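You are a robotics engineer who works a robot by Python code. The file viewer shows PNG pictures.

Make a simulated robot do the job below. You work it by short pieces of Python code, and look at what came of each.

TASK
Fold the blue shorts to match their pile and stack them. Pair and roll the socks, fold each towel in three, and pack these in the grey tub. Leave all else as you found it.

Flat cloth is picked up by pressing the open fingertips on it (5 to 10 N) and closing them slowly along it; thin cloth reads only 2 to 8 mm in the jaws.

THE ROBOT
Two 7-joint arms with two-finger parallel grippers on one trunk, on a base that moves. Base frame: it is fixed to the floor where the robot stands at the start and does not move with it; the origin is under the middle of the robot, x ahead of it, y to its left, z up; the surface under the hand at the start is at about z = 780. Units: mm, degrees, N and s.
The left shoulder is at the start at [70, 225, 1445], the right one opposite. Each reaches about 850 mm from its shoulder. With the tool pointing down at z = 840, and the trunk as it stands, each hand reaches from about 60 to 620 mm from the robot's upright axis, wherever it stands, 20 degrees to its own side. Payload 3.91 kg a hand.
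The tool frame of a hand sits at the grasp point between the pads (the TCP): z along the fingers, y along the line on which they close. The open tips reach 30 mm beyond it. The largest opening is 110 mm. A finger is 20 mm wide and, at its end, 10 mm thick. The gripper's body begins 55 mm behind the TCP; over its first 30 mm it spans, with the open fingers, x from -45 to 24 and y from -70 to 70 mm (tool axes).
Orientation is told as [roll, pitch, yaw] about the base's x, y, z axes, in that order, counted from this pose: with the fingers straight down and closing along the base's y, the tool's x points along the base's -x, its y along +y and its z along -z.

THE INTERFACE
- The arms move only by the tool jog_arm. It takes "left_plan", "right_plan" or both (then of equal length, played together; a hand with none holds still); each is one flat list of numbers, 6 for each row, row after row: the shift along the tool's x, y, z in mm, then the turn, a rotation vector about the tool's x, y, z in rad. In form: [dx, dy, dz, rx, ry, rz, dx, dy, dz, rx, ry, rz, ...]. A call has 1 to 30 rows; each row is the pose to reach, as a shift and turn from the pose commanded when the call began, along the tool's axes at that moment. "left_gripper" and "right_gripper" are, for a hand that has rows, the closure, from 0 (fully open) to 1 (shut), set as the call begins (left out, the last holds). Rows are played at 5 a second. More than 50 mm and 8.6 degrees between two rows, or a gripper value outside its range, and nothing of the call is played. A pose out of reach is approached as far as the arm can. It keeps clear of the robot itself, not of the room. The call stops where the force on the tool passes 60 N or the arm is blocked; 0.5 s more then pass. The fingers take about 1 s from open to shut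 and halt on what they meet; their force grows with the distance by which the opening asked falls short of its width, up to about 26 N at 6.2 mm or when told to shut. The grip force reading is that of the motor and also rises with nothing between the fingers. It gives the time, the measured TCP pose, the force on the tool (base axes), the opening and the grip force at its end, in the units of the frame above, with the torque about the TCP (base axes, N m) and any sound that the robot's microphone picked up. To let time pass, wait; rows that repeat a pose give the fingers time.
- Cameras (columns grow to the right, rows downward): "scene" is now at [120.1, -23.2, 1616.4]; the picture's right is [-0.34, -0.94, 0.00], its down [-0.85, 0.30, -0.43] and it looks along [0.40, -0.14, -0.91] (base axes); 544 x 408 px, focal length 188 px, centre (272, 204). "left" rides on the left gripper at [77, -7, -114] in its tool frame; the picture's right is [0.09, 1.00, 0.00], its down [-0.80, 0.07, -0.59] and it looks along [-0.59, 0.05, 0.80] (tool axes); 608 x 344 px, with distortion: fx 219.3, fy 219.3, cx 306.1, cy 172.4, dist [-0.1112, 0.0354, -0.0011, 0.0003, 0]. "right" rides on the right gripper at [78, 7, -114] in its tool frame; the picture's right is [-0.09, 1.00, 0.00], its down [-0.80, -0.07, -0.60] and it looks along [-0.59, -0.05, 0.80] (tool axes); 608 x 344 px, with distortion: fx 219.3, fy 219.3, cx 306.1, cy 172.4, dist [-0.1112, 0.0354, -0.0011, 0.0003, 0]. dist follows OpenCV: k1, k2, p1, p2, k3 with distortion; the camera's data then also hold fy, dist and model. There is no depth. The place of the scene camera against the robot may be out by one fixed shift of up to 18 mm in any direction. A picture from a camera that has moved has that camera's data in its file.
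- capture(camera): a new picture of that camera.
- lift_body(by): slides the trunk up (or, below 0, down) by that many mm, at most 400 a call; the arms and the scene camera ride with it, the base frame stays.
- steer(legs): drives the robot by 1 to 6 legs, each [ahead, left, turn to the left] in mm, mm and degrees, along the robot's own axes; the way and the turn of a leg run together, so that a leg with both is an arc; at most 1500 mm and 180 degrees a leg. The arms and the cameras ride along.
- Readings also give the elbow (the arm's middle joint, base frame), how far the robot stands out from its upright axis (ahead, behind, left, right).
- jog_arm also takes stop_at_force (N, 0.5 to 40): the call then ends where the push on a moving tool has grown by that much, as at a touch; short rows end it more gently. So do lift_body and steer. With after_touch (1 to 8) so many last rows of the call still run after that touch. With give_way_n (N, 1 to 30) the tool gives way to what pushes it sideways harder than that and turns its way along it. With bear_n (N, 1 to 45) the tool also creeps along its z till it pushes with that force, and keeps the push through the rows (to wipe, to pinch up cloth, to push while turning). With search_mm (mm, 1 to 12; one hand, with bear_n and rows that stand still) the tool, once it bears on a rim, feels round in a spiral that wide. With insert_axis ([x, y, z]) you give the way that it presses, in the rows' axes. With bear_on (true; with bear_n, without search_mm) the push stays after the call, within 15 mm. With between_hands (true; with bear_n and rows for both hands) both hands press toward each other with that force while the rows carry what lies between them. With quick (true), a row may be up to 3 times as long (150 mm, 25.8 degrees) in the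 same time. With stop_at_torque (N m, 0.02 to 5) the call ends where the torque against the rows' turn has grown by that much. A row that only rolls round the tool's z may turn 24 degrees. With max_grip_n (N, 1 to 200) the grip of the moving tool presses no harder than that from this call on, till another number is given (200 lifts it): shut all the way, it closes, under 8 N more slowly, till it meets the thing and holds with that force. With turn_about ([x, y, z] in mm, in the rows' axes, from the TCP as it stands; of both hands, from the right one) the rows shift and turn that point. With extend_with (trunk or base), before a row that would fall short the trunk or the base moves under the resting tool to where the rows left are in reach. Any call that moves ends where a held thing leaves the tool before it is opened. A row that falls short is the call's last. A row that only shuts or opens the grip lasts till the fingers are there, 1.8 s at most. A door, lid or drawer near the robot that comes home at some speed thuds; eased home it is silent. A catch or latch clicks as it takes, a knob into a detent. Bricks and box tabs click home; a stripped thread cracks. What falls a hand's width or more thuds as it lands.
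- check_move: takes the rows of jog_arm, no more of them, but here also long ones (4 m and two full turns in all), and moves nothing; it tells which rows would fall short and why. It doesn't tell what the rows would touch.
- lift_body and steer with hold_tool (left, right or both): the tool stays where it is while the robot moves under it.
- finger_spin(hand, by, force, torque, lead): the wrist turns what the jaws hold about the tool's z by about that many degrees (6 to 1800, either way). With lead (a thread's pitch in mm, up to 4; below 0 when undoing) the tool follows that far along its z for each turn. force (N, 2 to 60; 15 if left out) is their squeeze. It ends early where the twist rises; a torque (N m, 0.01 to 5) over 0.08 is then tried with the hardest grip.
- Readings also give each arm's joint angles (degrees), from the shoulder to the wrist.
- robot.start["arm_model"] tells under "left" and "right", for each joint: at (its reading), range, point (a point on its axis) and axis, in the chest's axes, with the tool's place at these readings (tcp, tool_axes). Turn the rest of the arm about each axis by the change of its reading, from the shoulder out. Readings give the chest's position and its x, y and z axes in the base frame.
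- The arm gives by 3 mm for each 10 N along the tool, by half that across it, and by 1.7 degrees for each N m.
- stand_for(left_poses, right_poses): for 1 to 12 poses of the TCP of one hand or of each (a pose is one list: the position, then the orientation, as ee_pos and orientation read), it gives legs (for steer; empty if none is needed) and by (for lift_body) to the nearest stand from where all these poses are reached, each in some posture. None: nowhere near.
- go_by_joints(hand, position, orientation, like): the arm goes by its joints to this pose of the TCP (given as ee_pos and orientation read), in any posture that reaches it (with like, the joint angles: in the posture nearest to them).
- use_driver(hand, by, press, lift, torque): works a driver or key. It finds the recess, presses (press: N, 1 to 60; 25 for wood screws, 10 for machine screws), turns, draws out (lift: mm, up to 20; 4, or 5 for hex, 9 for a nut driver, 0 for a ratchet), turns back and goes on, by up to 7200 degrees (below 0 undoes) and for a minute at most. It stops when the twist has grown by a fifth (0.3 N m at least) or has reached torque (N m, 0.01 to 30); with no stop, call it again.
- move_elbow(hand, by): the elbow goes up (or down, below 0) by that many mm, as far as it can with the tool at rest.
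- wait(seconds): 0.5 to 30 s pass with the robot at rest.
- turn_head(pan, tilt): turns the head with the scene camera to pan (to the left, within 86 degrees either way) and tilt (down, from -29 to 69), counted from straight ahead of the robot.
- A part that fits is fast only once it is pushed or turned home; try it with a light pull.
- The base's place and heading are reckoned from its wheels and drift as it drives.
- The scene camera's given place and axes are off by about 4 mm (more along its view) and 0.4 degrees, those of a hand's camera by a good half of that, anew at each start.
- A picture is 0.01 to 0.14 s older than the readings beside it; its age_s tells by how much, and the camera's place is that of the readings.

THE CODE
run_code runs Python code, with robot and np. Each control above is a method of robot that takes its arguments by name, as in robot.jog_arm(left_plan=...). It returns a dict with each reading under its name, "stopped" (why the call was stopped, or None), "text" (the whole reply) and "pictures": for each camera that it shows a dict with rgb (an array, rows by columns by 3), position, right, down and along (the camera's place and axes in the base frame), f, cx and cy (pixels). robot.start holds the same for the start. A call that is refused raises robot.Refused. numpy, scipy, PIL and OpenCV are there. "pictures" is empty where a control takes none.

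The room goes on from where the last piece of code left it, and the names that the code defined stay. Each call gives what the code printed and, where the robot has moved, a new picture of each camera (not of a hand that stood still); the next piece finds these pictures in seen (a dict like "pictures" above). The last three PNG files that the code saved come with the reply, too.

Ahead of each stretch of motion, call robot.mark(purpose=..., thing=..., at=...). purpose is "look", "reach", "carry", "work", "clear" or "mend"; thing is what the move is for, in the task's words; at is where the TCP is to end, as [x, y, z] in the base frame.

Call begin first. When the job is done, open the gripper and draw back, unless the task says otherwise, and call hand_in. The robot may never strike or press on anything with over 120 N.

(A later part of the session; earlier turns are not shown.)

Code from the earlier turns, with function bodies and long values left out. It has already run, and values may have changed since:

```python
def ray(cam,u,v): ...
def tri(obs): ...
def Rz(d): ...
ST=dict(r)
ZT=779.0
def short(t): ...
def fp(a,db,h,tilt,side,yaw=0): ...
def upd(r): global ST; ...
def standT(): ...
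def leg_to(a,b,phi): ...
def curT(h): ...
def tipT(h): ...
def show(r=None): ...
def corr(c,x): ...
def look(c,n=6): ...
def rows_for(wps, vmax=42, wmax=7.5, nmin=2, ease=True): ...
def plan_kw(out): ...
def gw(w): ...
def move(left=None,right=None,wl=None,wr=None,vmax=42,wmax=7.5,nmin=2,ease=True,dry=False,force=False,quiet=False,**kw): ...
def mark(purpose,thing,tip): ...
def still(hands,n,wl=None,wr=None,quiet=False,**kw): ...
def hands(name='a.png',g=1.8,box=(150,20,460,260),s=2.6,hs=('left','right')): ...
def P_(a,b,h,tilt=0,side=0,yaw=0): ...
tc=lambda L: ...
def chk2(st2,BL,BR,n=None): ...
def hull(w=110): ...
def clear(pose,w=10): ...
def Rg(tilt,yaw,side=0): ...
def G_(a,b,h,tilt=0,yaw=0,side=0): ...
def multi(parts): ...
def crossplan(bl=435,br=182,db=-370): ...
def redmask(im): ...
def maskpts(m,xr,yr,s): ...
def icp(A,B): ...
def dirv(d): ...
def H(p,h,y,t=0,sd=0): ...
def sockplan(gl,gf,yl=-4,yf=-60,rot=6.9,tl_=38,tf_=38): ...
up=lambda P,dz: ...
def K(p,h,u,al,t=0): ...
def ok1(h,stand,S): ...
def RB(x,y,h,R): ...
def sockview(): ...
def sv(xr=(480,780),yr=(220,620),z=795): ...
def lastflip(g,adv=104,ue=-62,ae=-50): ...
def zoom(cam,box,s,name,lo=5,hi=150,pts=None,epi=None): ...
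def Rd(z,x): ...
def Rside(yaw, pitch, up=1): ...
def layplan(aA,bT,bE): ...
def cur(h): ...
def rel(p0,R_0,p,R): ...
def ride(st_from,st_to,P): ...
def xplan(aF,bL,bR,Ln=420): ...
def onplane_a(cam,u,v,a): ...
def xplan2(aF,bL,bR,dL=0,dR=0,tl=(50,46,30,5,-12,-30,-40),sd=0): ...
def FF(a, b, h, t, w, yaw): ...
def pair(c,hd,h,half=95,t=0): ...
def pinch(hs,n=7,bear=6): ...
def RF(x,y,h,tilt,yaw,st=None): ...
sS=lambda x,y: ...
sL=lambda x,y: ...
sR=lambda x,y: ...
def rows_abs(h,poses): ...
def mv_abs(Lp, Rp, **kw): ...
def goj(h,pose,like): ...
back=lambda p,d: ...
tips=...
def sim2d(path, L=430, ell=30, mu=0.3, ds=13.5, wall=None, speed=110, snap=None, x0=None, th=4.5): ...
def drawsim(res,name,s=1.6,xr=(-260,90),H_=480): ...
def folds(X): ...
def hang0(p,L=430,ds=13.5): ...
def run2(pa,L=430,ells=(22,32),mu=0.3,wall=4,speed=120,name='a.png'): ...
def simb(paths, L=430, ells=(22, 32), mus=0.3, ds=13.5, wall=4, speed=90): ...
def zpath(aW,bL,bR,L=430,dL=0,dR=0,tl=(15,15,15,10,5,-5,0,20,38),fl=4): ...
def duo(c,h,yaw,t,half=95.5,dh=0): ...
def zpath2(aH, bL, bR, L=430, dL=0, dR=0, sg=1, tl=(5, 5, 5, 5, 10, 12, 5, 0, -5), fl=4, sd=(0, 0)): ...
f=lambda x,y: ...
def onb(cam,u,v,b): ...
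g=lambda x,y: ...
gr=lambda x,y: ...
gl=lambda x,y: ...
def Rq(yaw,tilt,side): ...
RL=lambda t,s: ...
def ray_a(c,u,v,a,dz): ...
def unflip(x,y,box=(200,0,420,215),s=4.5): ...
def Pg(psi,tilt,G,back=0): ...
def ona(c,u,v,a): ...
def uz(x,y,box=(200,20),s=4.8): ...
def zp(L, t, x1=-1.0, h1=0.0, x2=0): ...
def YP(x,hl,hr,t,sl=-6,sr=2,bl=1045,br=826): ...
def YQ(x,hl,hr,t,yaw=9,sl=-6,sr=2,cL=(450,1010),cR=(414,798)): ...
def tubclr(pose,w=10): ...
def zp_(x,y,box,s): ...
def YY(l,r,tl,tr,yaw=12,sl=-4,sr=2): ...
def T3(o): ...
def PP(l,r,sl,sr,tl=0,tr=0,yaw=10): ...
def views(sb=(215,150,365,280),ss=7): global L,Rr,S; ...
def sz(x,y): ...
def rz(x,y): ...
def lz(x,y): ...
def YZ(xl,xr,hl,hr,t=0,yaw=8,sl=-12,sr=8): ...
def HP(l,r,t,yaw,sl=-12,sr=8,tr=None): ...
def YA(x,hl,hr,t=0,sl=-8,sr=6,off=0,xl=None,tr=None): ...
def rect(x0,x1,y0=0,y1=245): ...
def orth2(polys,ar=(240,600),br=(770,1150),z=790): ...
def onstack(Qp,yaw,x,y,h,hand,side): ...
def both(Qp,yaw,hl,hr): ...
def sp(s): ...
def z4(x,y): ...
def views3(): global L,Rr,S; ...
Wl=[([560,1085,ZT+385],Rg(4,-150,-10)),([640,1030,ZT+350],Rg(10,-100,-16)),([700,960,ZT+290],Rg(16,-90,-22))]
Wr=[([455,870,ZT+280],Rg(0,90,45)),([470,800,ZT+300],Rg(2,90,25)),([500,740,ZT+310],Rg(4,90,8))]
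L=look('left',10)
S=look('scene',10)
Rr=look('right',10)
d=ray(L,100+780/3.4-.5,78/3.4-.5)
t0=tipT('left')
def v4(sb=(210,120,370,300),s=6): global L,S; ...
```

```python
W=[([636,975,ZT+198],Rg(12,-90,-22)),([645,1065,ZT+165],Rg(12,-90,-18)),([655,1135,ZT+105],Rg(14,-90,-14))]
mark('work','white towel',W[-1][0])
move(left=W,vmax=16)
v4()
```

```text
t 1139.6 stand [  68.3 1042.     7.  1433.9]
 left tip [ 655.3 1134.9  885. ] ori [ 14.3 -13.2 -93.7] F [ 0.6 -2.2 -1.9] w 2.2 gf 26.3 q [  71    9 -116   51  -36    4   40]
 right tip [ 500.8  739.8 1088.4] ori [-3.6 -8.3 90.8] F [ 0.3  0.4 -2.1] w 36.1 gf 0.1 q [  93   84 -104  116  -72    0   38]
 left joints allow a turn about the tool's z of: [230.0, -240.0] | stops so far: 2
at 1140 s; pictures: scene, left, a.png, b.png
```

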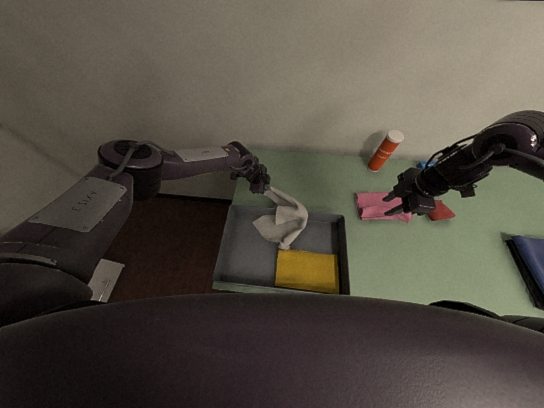

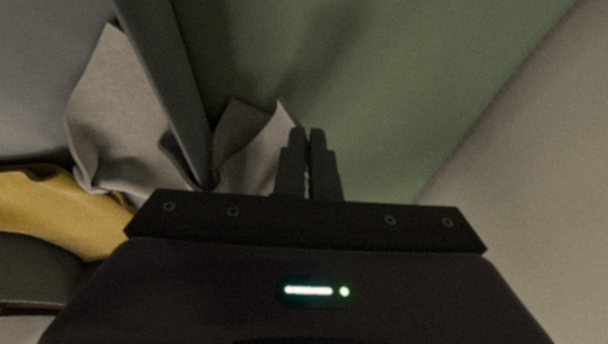

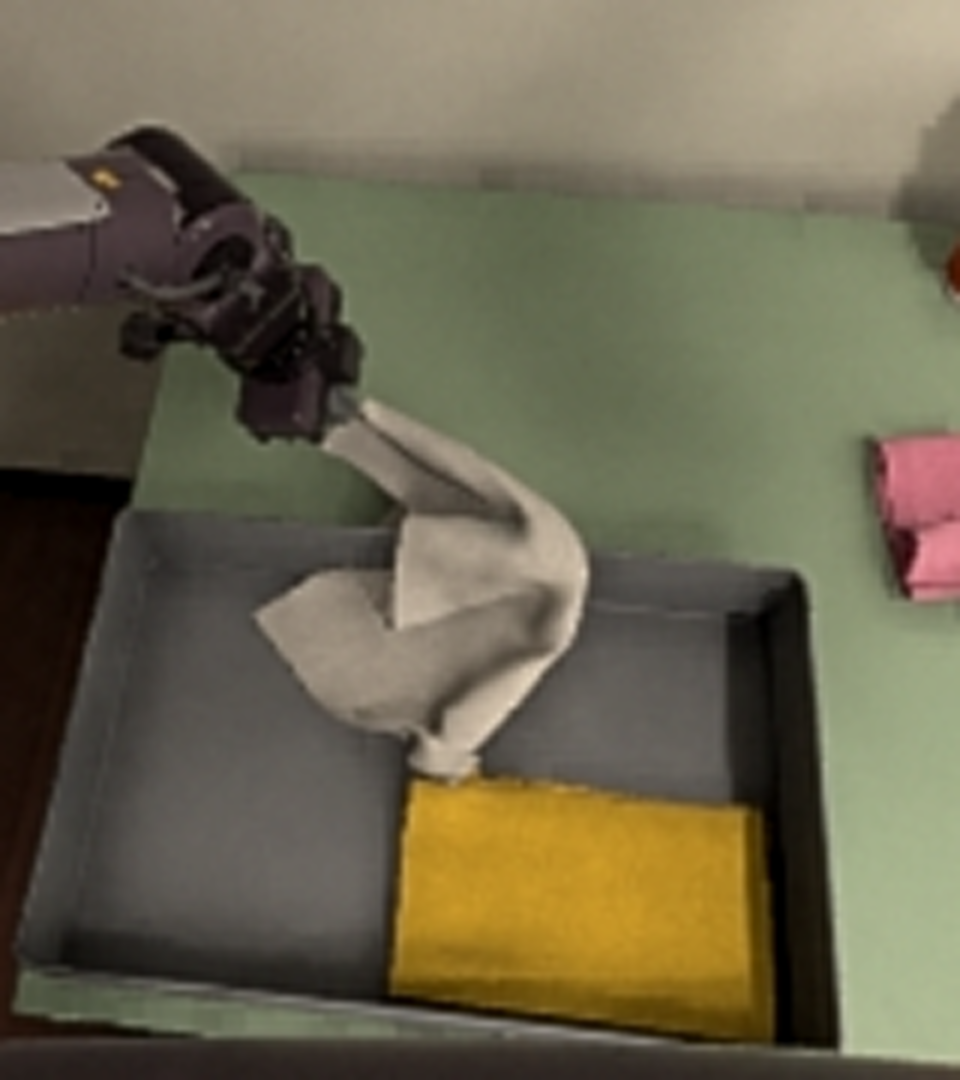

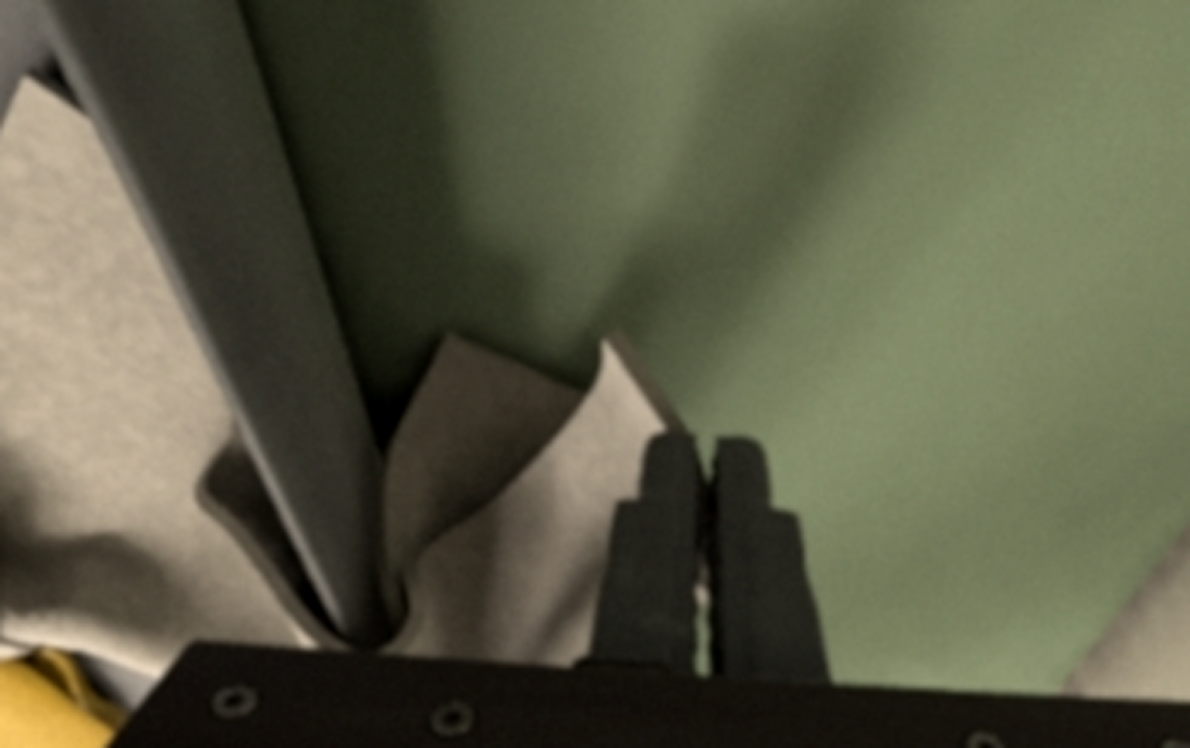

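```python
for (a,b,h,yw_,s,t) in ((600,800,315,30,-45,10),(600,800,315,0,-45,15),(610,820,315,0,-40,15),(585,785,320,0,-50,15),(585,785,320,30,-50,0)):
    W=[([680,1060,ZT+250],Rg(14,-90,-18)),([680,930,ZT+305],Rg(14,-90,-30)),([a,b,ZT+h],Rg(t,-90+yw_,s))]
    print(a,b,h,yw_,s,t,end=' ');move(left=W,right=[([520,680,ZT+290],Rg(0,90,30)),([560,620,ZT+250],Rz(10)@Rg(0,90,50)),([640,590,ZT+210],Rz(15)@Rg(0,90,62))],dry=True)
```

```text
600 800 315 30 -45 10 rows 16 right hand would fall short: row 12, 13, 14, 15, 16 (row 12: the arm is stretched; short by 17.0 mm and 3.0 degrees; no clear posture reaches the last pose from here; it does with the base 71.0 mm ahead and -71.0 to the left and the trunk moved by -150.0; with extend_with the robot looks for a place from which the rows are in reach)
600 800 315 0 -45 15 rows 12 right hand would fall short: row 9, 10, 11, 12 (row 9: the arm is stretched; short by 4.0 mm and 1.0 degrees; no clear posture reaches the last pose from here; it does with the base 71.0 mm ahead and -71.0 to the left and the trunk moved by -150.0; with extend_with the robot looks for a place from which the rows are in reach)
610 820 315 0 -40 15 rows 12 right hand would fall short: row 10, 11, 12 (row 10: the arm is stretched; short by 25.0 mm and 4.0 degrees; no clear posture reaches the last pose from here; it does with the base 71.0 mm ahead and -71.0 to the left and the trunk moved by -150.0; with extend_with the robot looks for a place from which the rows are in reach)
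585 785 320 0 -50 15 rows 13 right hand would fall short: row 10, 11, 12, 13 (row 10: the arm is stretched; short by 18.0 mm and 3.0 degrees; no clear posture reaches the last pose from here; it does with the base 71.0 mm ahead and -71.0 to the left and the trunk moved by -150.0; with extend_with the robot looks for a place from which the rows are in reach)
585 785 320 30 -50 0 rows 18 right hand would fall short: row 12, 13, 14, 15, 16, 17, 18 (row 12: the arm is stretched; short by 7.0 mm and 1.0 degrees; no clear posture reaches the last pose from here; it does with the base 71.0 mm ahead and -71.0 to the left and the trunk moved by -150.0; with extend_with the robot looks for a place from which the rows are in reach)
at 1140 s; pictures: scene
```

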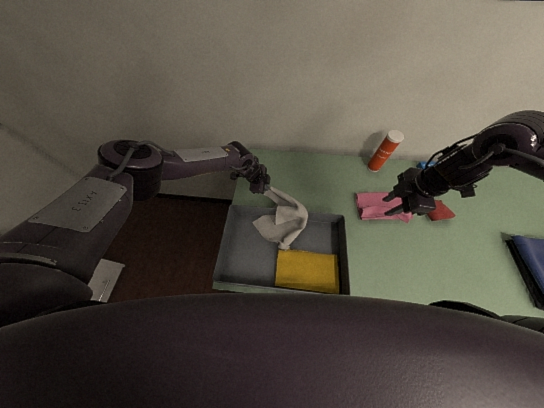

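```python
W=[([665,1080,ZT+230],Rg(14,-90,-16)),([690,975,ZT+298],Rg(16,-90,-22))]
mark('work','white towel',W[-1][0])
move(left=W,vmax=25,quiet=True)
r=upd(robot.steer(legs=[leg_to(185,870,0)],hold_tool='left'));print(r['stopped'],standT(),tipT('left')-[0,0,ZT],tipT('right')-[0,0,ZT],ST['left_grip_width'])
v4((130,130,330,310),5)
```

```text
None (np.float64(182.78221525453083), np.float64(871.7516342322774), -0.1999999999999993, 1435.2) [686.63369403 985.01382634 298.76046343] [575.72526121 525.18773507 309.47280442] 2.2
at 1148 s; pictures: scene, right, left, a.png, b.png
```

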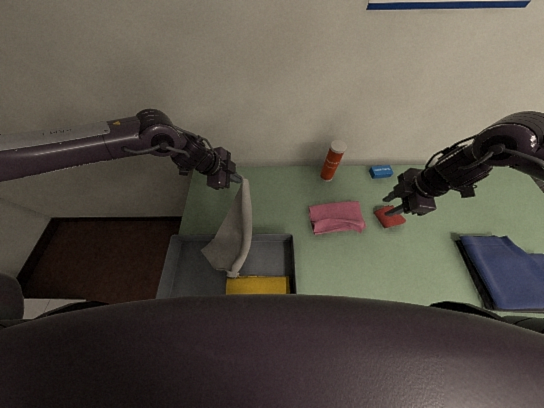

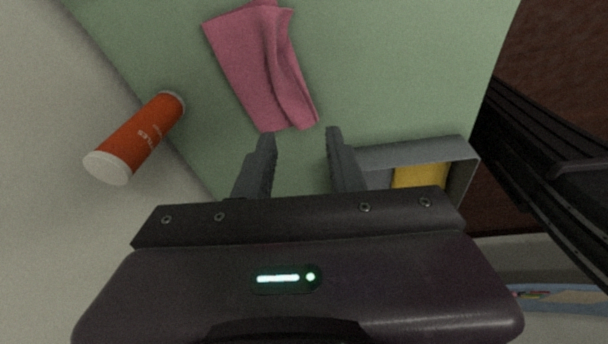

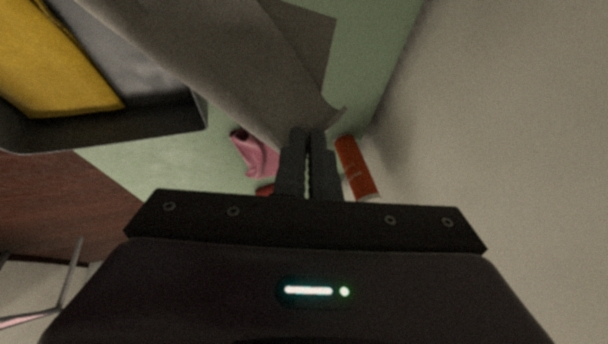

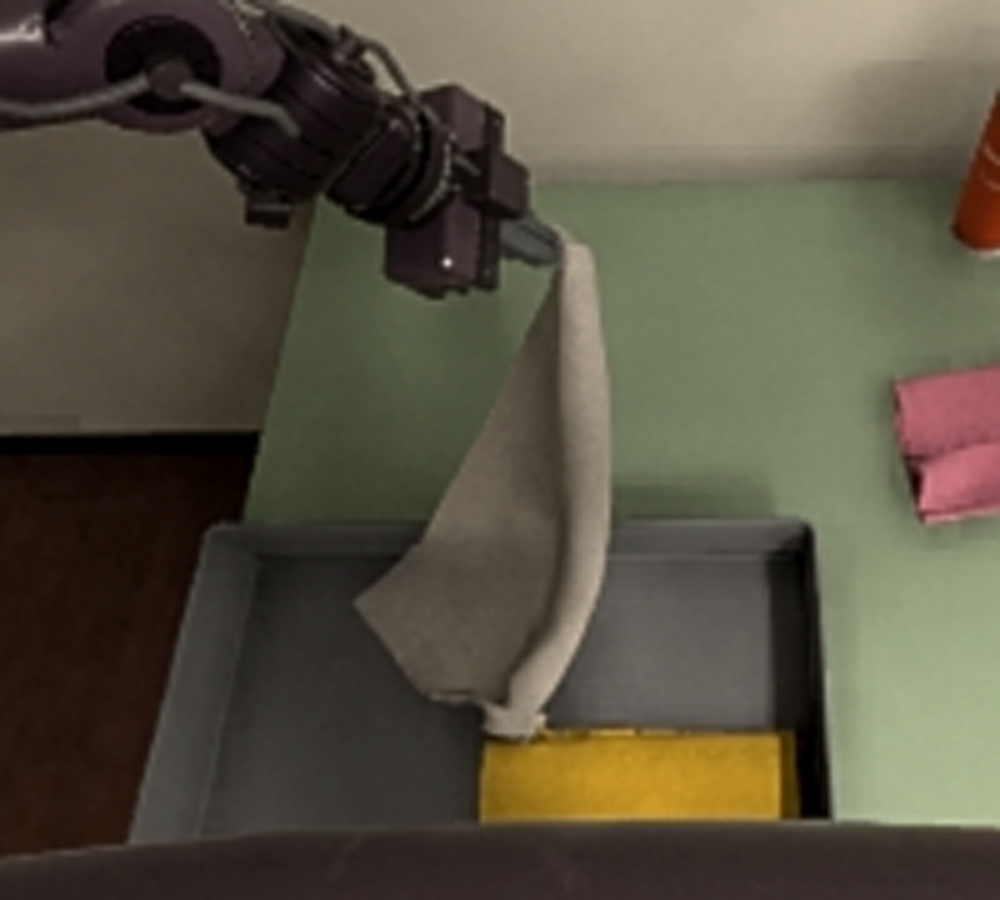

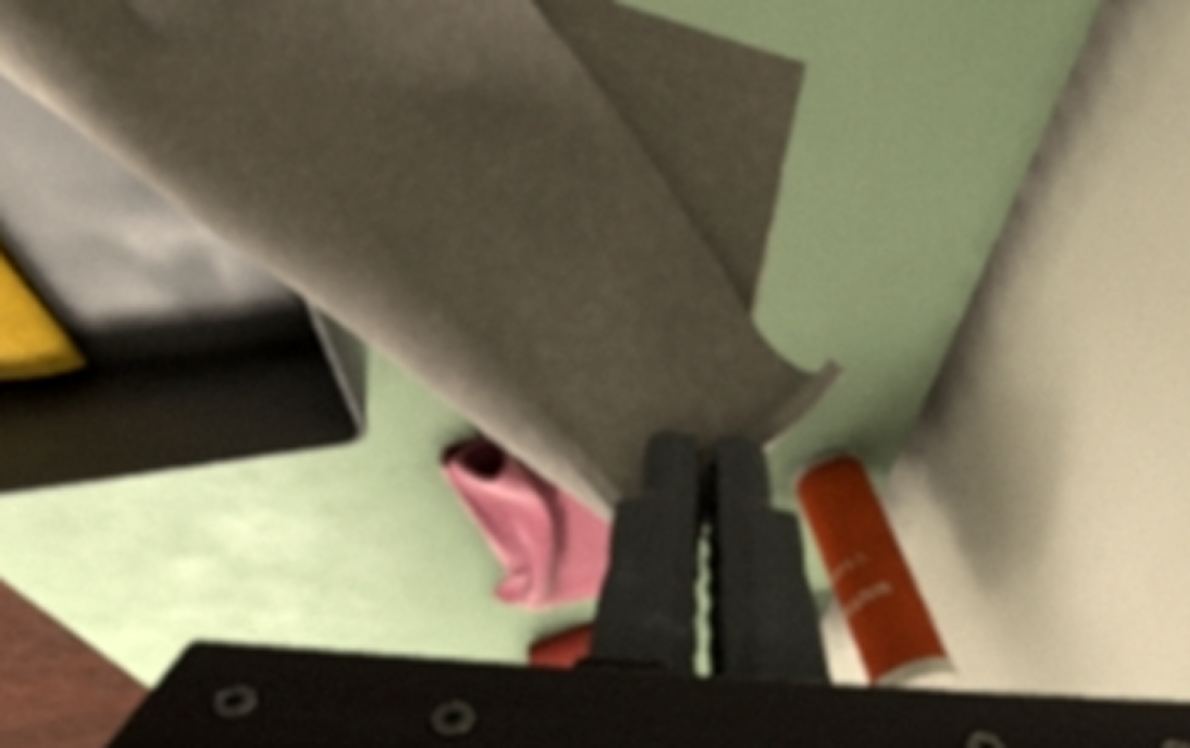

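```python
r=upd(robot.lift_body(by=-75,hold_tool='left'));print(r['stopped'],standT(),tipT('left')-[0,0,ZT],tipT('right')-[0,0,ZT])
Wl=[([665,890,ZT+310],Rg(10,-90,-18)),([595,808,ZT+320],Rg(4,-90,-18))]
Wr=[([630,580,ZT+215],Rz(10)@Rg(0,90,35)),([675,635,ZT+185],Rz(20)@Rg(0,90,58))]
mark('reach','white towel',[650,750,ZT+135])
move(left=Wl,right=Wr,vmax=22)
def views3(sb=(200,140,350,300)):
    global L,S,Rr
    L=look('left',10);S=look('scene',10);Rr=look('right',10)
    zoom(S,sb,6.5,'a.png',5,190)
    zoom(Rr,(150,0,450,220),4,'b.png',10,190)
    zoom(L,(100,0,450,220),3.4,'c.png',5,170)
views3()
```

```text
None (np.float64(182.63240453399433), np.float64(871.9176364853113), -0.1999999999999993, 1360.5) [686.96266501 985.50670727 299.57459444] [575.51147051 525.95863944 234.77280442]
t 1152.8 stand [ 1.8260e+02  8.7190e+02 -2.0000e-01  1.3603e+03]
 left tip [ 594.1  807.4 1098.5] ori [  4.  -18.2 -91.4] F [ 1.  -1.2 -3.7] w 2.2 gf 25.7 q [ 96  20 -93 108 -69   2  88]
 right tip [674.5 634.1 963.8] ori [  0.2 -57.9 109.7] F [ 1.1 -0.2  0.2] w 36.1 gf 0.1 q [  80   38 -122   48  -61   75   -7]
 left joints allow a turn about the tool's z of: [290.0, -90.0] | right joints allow a turn about the tool's z of: [200.0, -220.0] | stops so far: 2
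at 1154 s; pictures: scene, right, left, a.png, b.png, c.png
```

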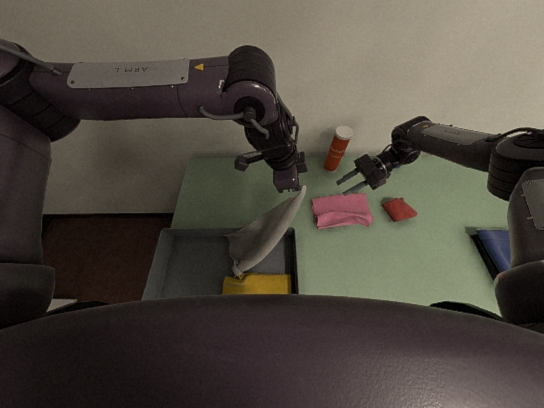

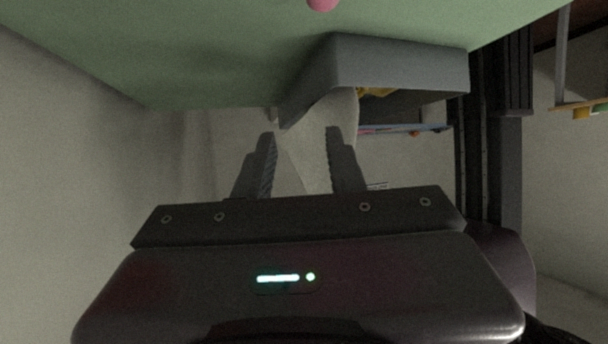

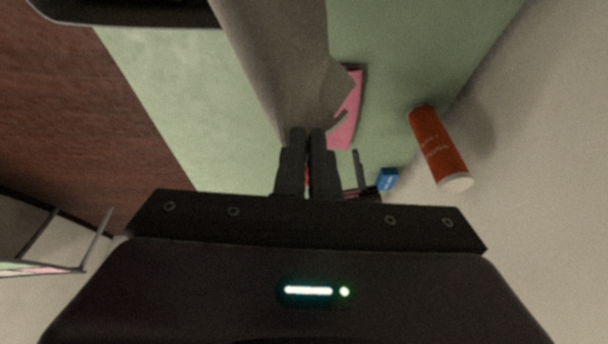

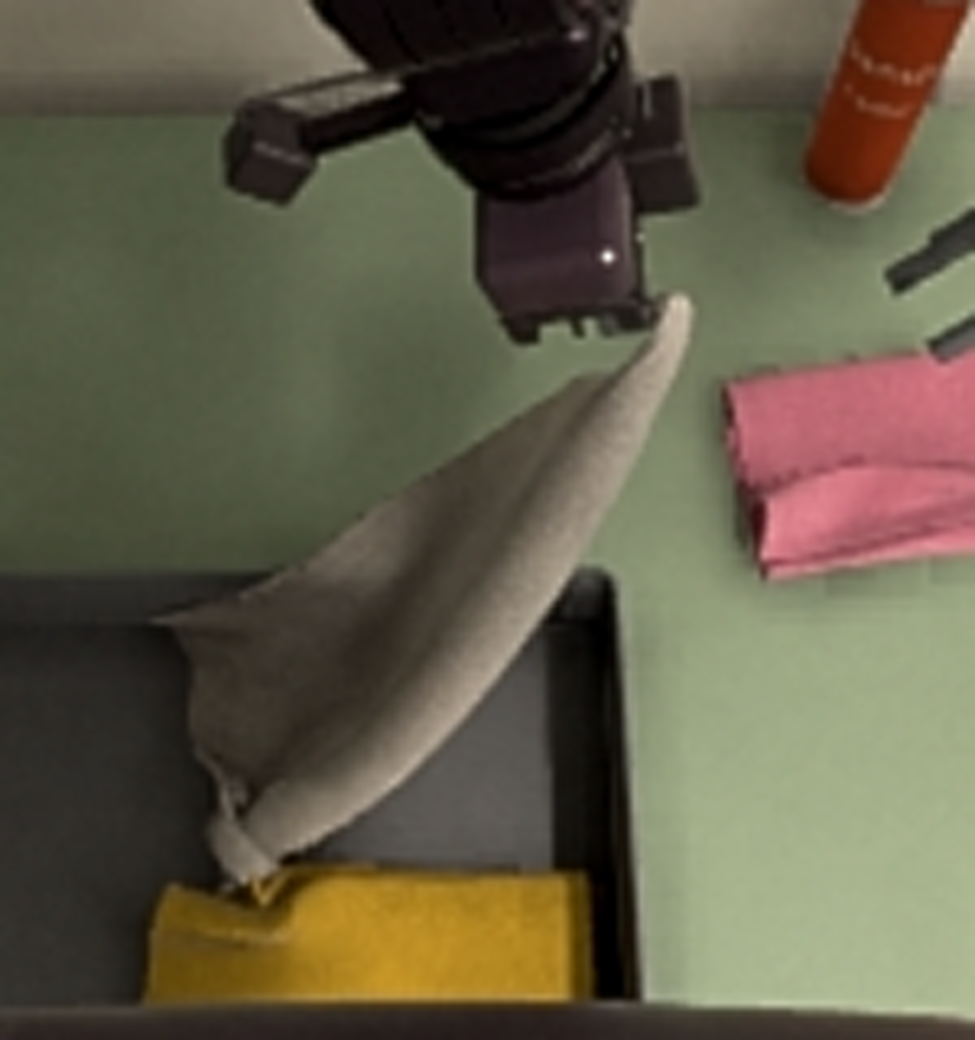

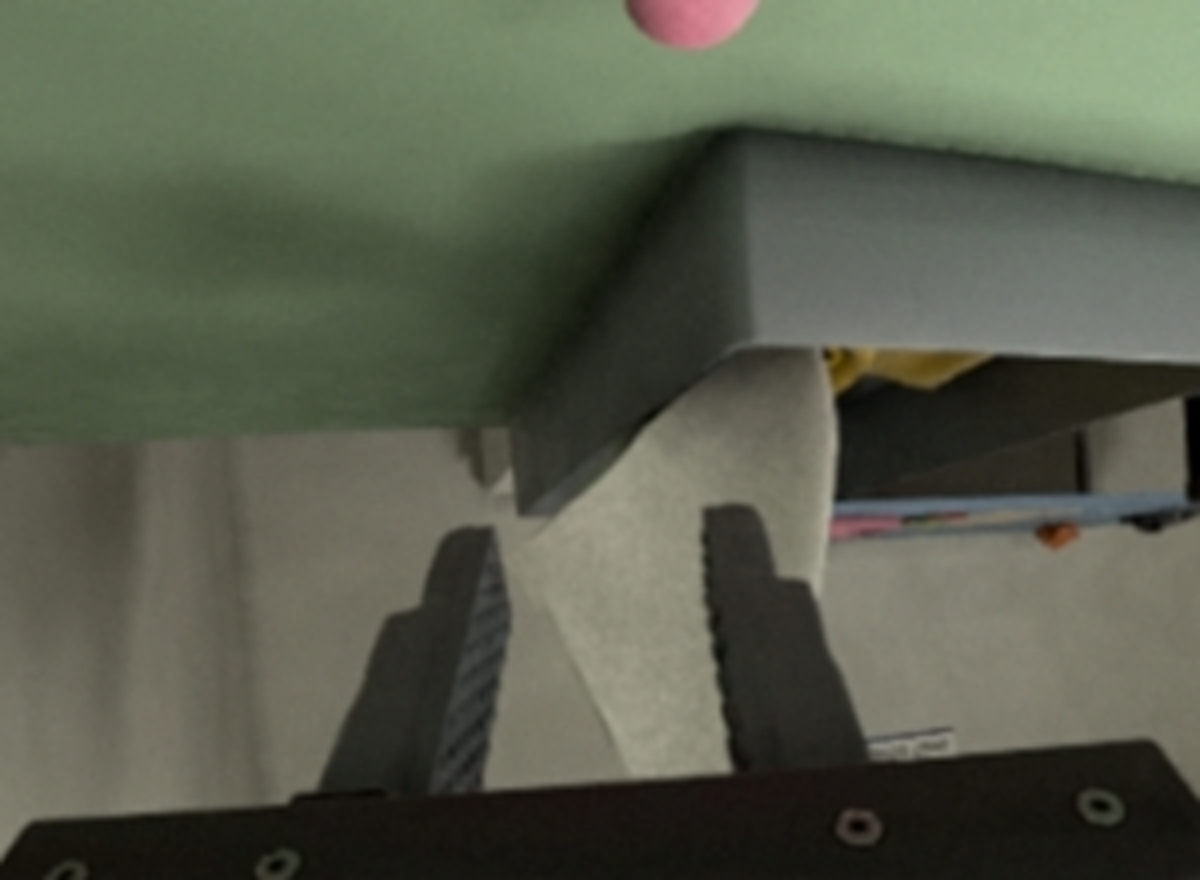

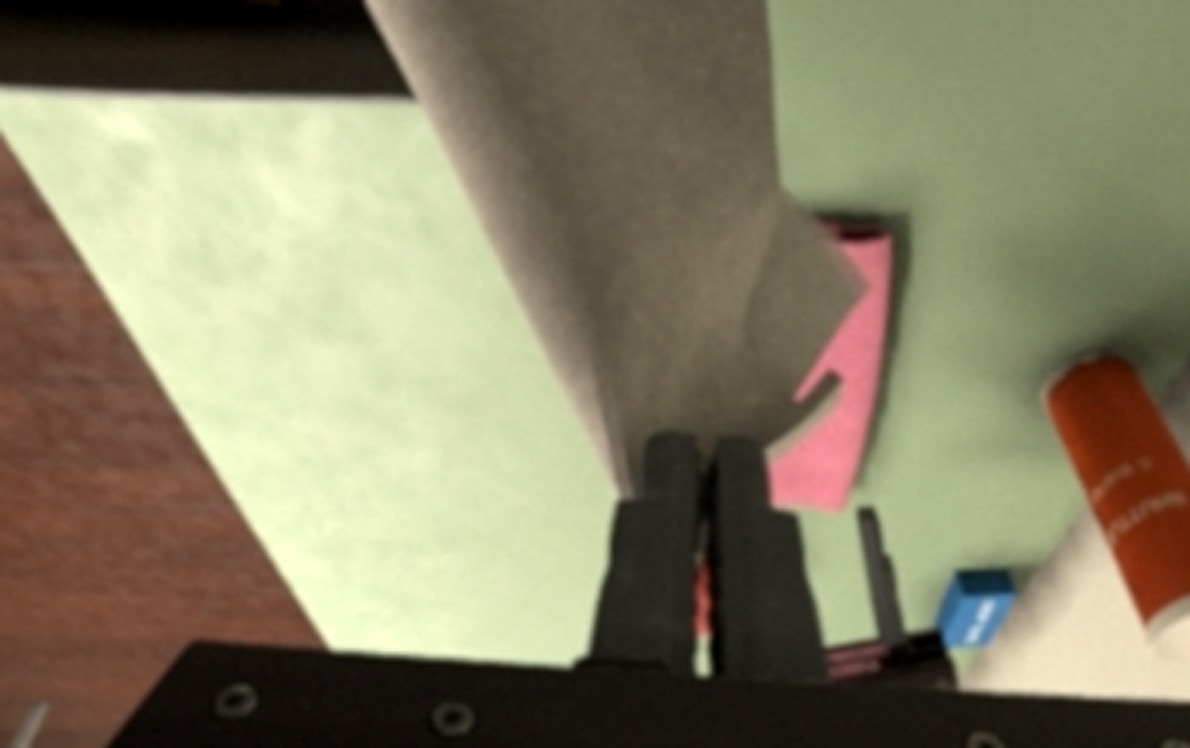

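```python
L=look('left',16);Rr=look('right',16)
def z34(x,y): return 100+x/3.4-.5,y/3.4-.5
X,e=tri([(Rr,*z4(522,548)),(L,*z34(868,290))]);print(np.round(X-[0,0,ZT]),e,np.linalg.norm(X-tipT('left')))
def on_plane_of(camA,p1,p2,camB,q):
    n=np.cross(ray(camA,*p1),ray(camA,*p2));d=ray(camB,*q)
    t=n@(camA['position']-camB['position'])/(n@d);return camB['position']+t*d
print('hem',np.round(on_plane_of(Rr,z4(522,548),z4(630,775),L,z34(800,390))-[0,0,ZT]))
print('hem',np.round(on_plane_of(L,z34(868,290),z34(800,390),Rr,z4(630,775))-[0,0,ZT]))
print('long',np.round(on_plane_of(Rr,z4(522,548),z4(620,452),L,z34(785,190))-[0,0,ZT]))
print('long',np.round(on_plane_of(L,z34(868,290),z34(785,190),Rr,z4(620,452))-[0,0,ZT]))
zoom(Rr,(255,75,375,200),8,'a.png',40,170);zoom(L,(290,30,380,150),9,'b.png',20,150);
```

```text
[668. 762. 168.] [array([-1.2,  0.3]), array([-1.2,  0. ])] 174.6263202879868
hem [627. 782. 257.]
hem [630. 781. 251.]
long [634. 788. 142.]
long [617. 800. 129.]
at 1154 s; pictures: a.png, b.png
```

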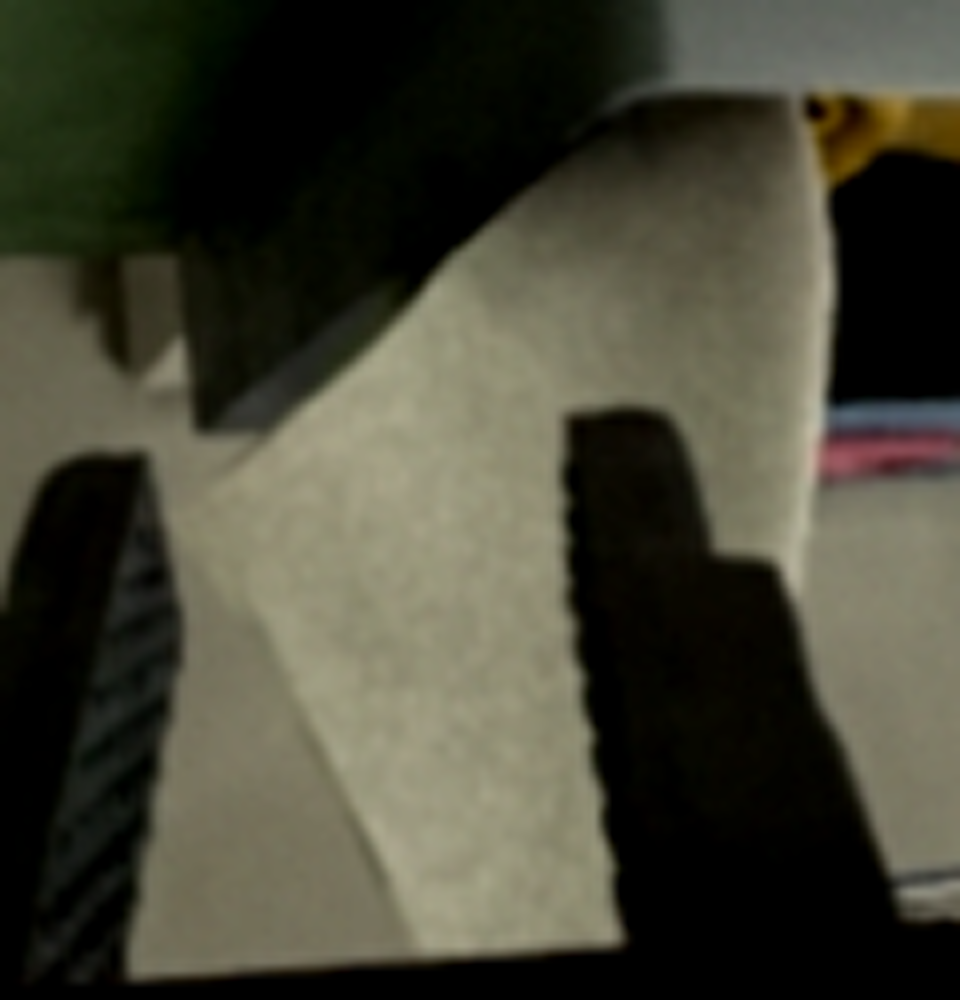

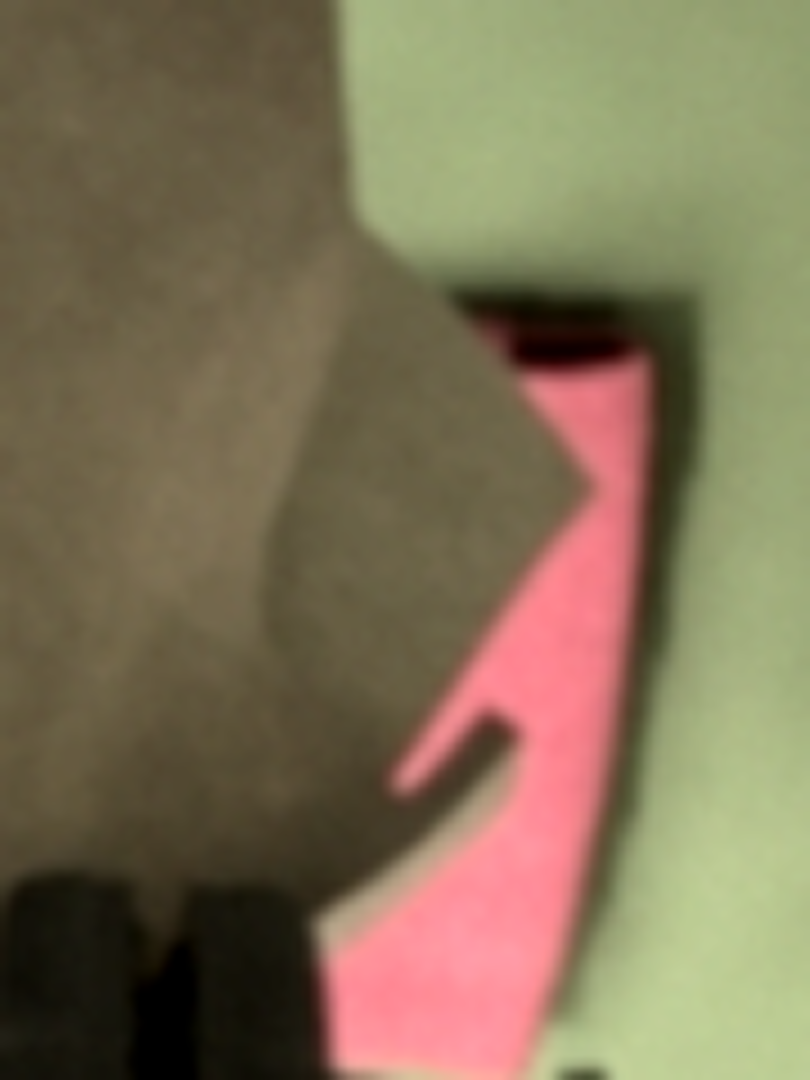

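```python
X,e=tri([(Rr,255+178/8-.5,75+518/8-.5),(L,290+597/9-.5,30+490/9-.5)]);print(np.round(X-[0,0,ZT]),e)
hem=np.array([38,-19,-83.]);hem/=np.linalg.norm(hem);lng=np.array([-51,38,-39.]);lng/=np.linalg.norm(lng)
G=X-22*hem+20*lng;Rw=Rz(38)@Rg(0,90,60);print(np.round(G-[0,0,ZT]),np.round(Rw,2))
pre=(G-50*Rw[:,2],Rw)
move(right=[pre,(G,Rw)],dry=True)
mark('reach','white towel',G)
move(right=[pre],vmax=22,wr=40)
L=look('left',10);Rr=look('right',10)
tp=tips((G,Rw),40)
zoom(Rr,(220,40,400,200),6,'a.png',20,170,pts=tp+[X]);zoom(L,(280,30,400,160),8,'b.png',20,150,pts=tp+[X]);
```

```text
[670. 765. 171.] [array([ 0.2, -0.1]), array([ 0.2, -0. ])]
[647. 779. 180.] [[ 0.31 -0.79 -0.53]
 [-0.39 -0.62  0.68]
 [-0.87  0.   -0.5 ]]
rows 5 every row is in reach
t 1156.2 stand [ 1.8260e+02  8.7190e+02 -2.0000e-01  1.3603e+03]
 left tip [ 594.1  807.5 1098.6] ori [  4.  -18.2 -91.5] F [-0.1 -1.5 -3.1] w 2.2 gf 26.2 q [ 96  20 -93 108 -69   2  89]
 right tip [673.8 746.1 983.6] ori [ -0.  -60.  128.2] F [ 2.3 -1.1  1. ] w 40.0 gf 0.1 q [  84   19 -134   45  -55   86   -4]
 right joints allow a turn about the tool's z of: [150.0, -270.0] | stops so far: 2
at 1156 s; pictures: scene, right, a.png, b.png
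```

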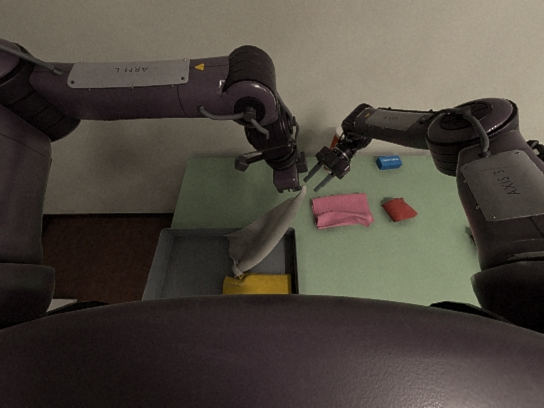

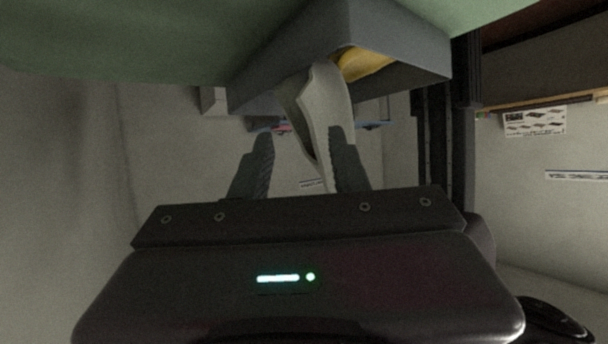

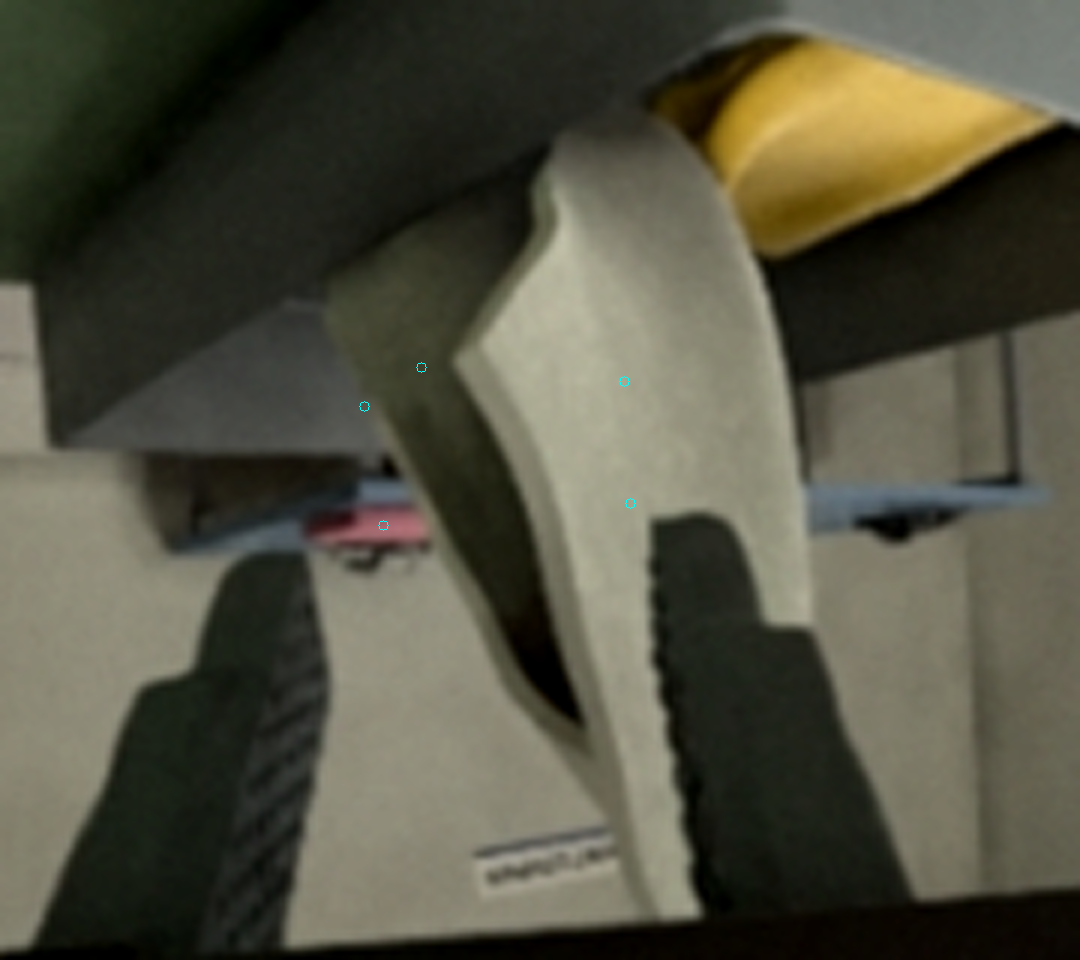

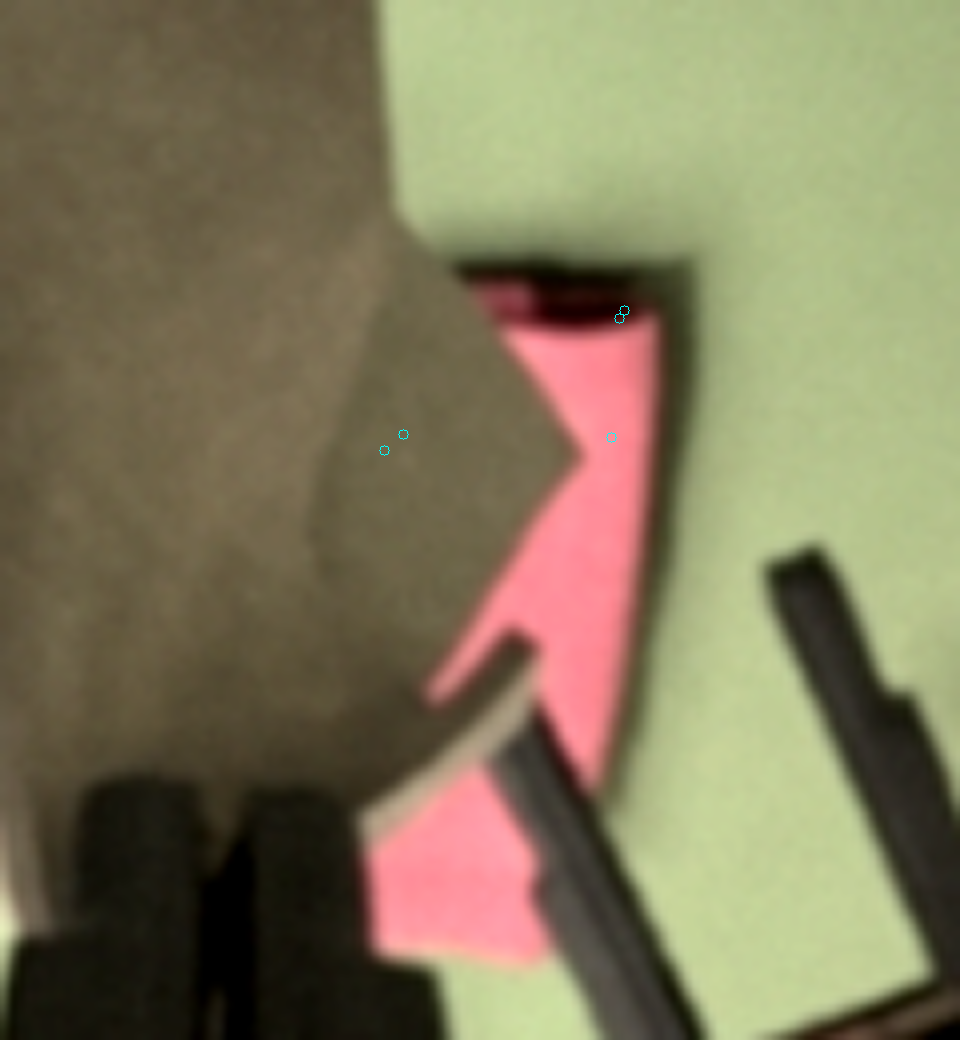

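```python
X,e=tri([(Rr,220+462/6-.5,40+358/6-.5),(L,280+585/8-.5,30+455/8-.5)]);print(np.round(X-[0,0,ZT]),e)
G=X-21*hem+20*lng;print(np.round(G-[0,0,ZT]))
move(right=[(G,Rw)],vmax=14,quiet=True)
R0_=look('right',8);zoom(R0_,(220,40,400,200),6,'c.png',20,170)
still(['right'],6,wr=0,max_grip_n=200)
L=look('left',10);Rr=look('right',10)
zoom(Rr,(220,40,400,200),6,'a.png',20,170);zoom(L,(280,30,400,160),8,'b.png',20,150);
```

```text
[666. 761. 170.] [array([-0.3,  0. ]), array([-0.2,  0.1])]
[644. 775. 178.]
t 1160.4 stand [ 1.8260e+02  8.7190e+02 -2.0000e-01  1.3603e+03]
 left tip [ 594.3  807.9 1098.5] ori [  4.  -18.2 -91.4] F [-0.1 -1.5 -3.1] w 2.2 gf 26.4 q [ 96  20 -93 108 -69   2  89]
 right tip [643.6 774.1 957.4] ori [ 1.00e-01 -6.00e+01  1.28e+02] F [ 1.5 -0.1  0.7] w 3.1 gf 25.5 q [  80   22 -123   52  -58   74   -4]
 right joints allow a turn about the tool's z of: [200.0, -220.0] | stops so far: 2
at 1160 s; pictures: scene, right, c.png, a.png, b.png
```

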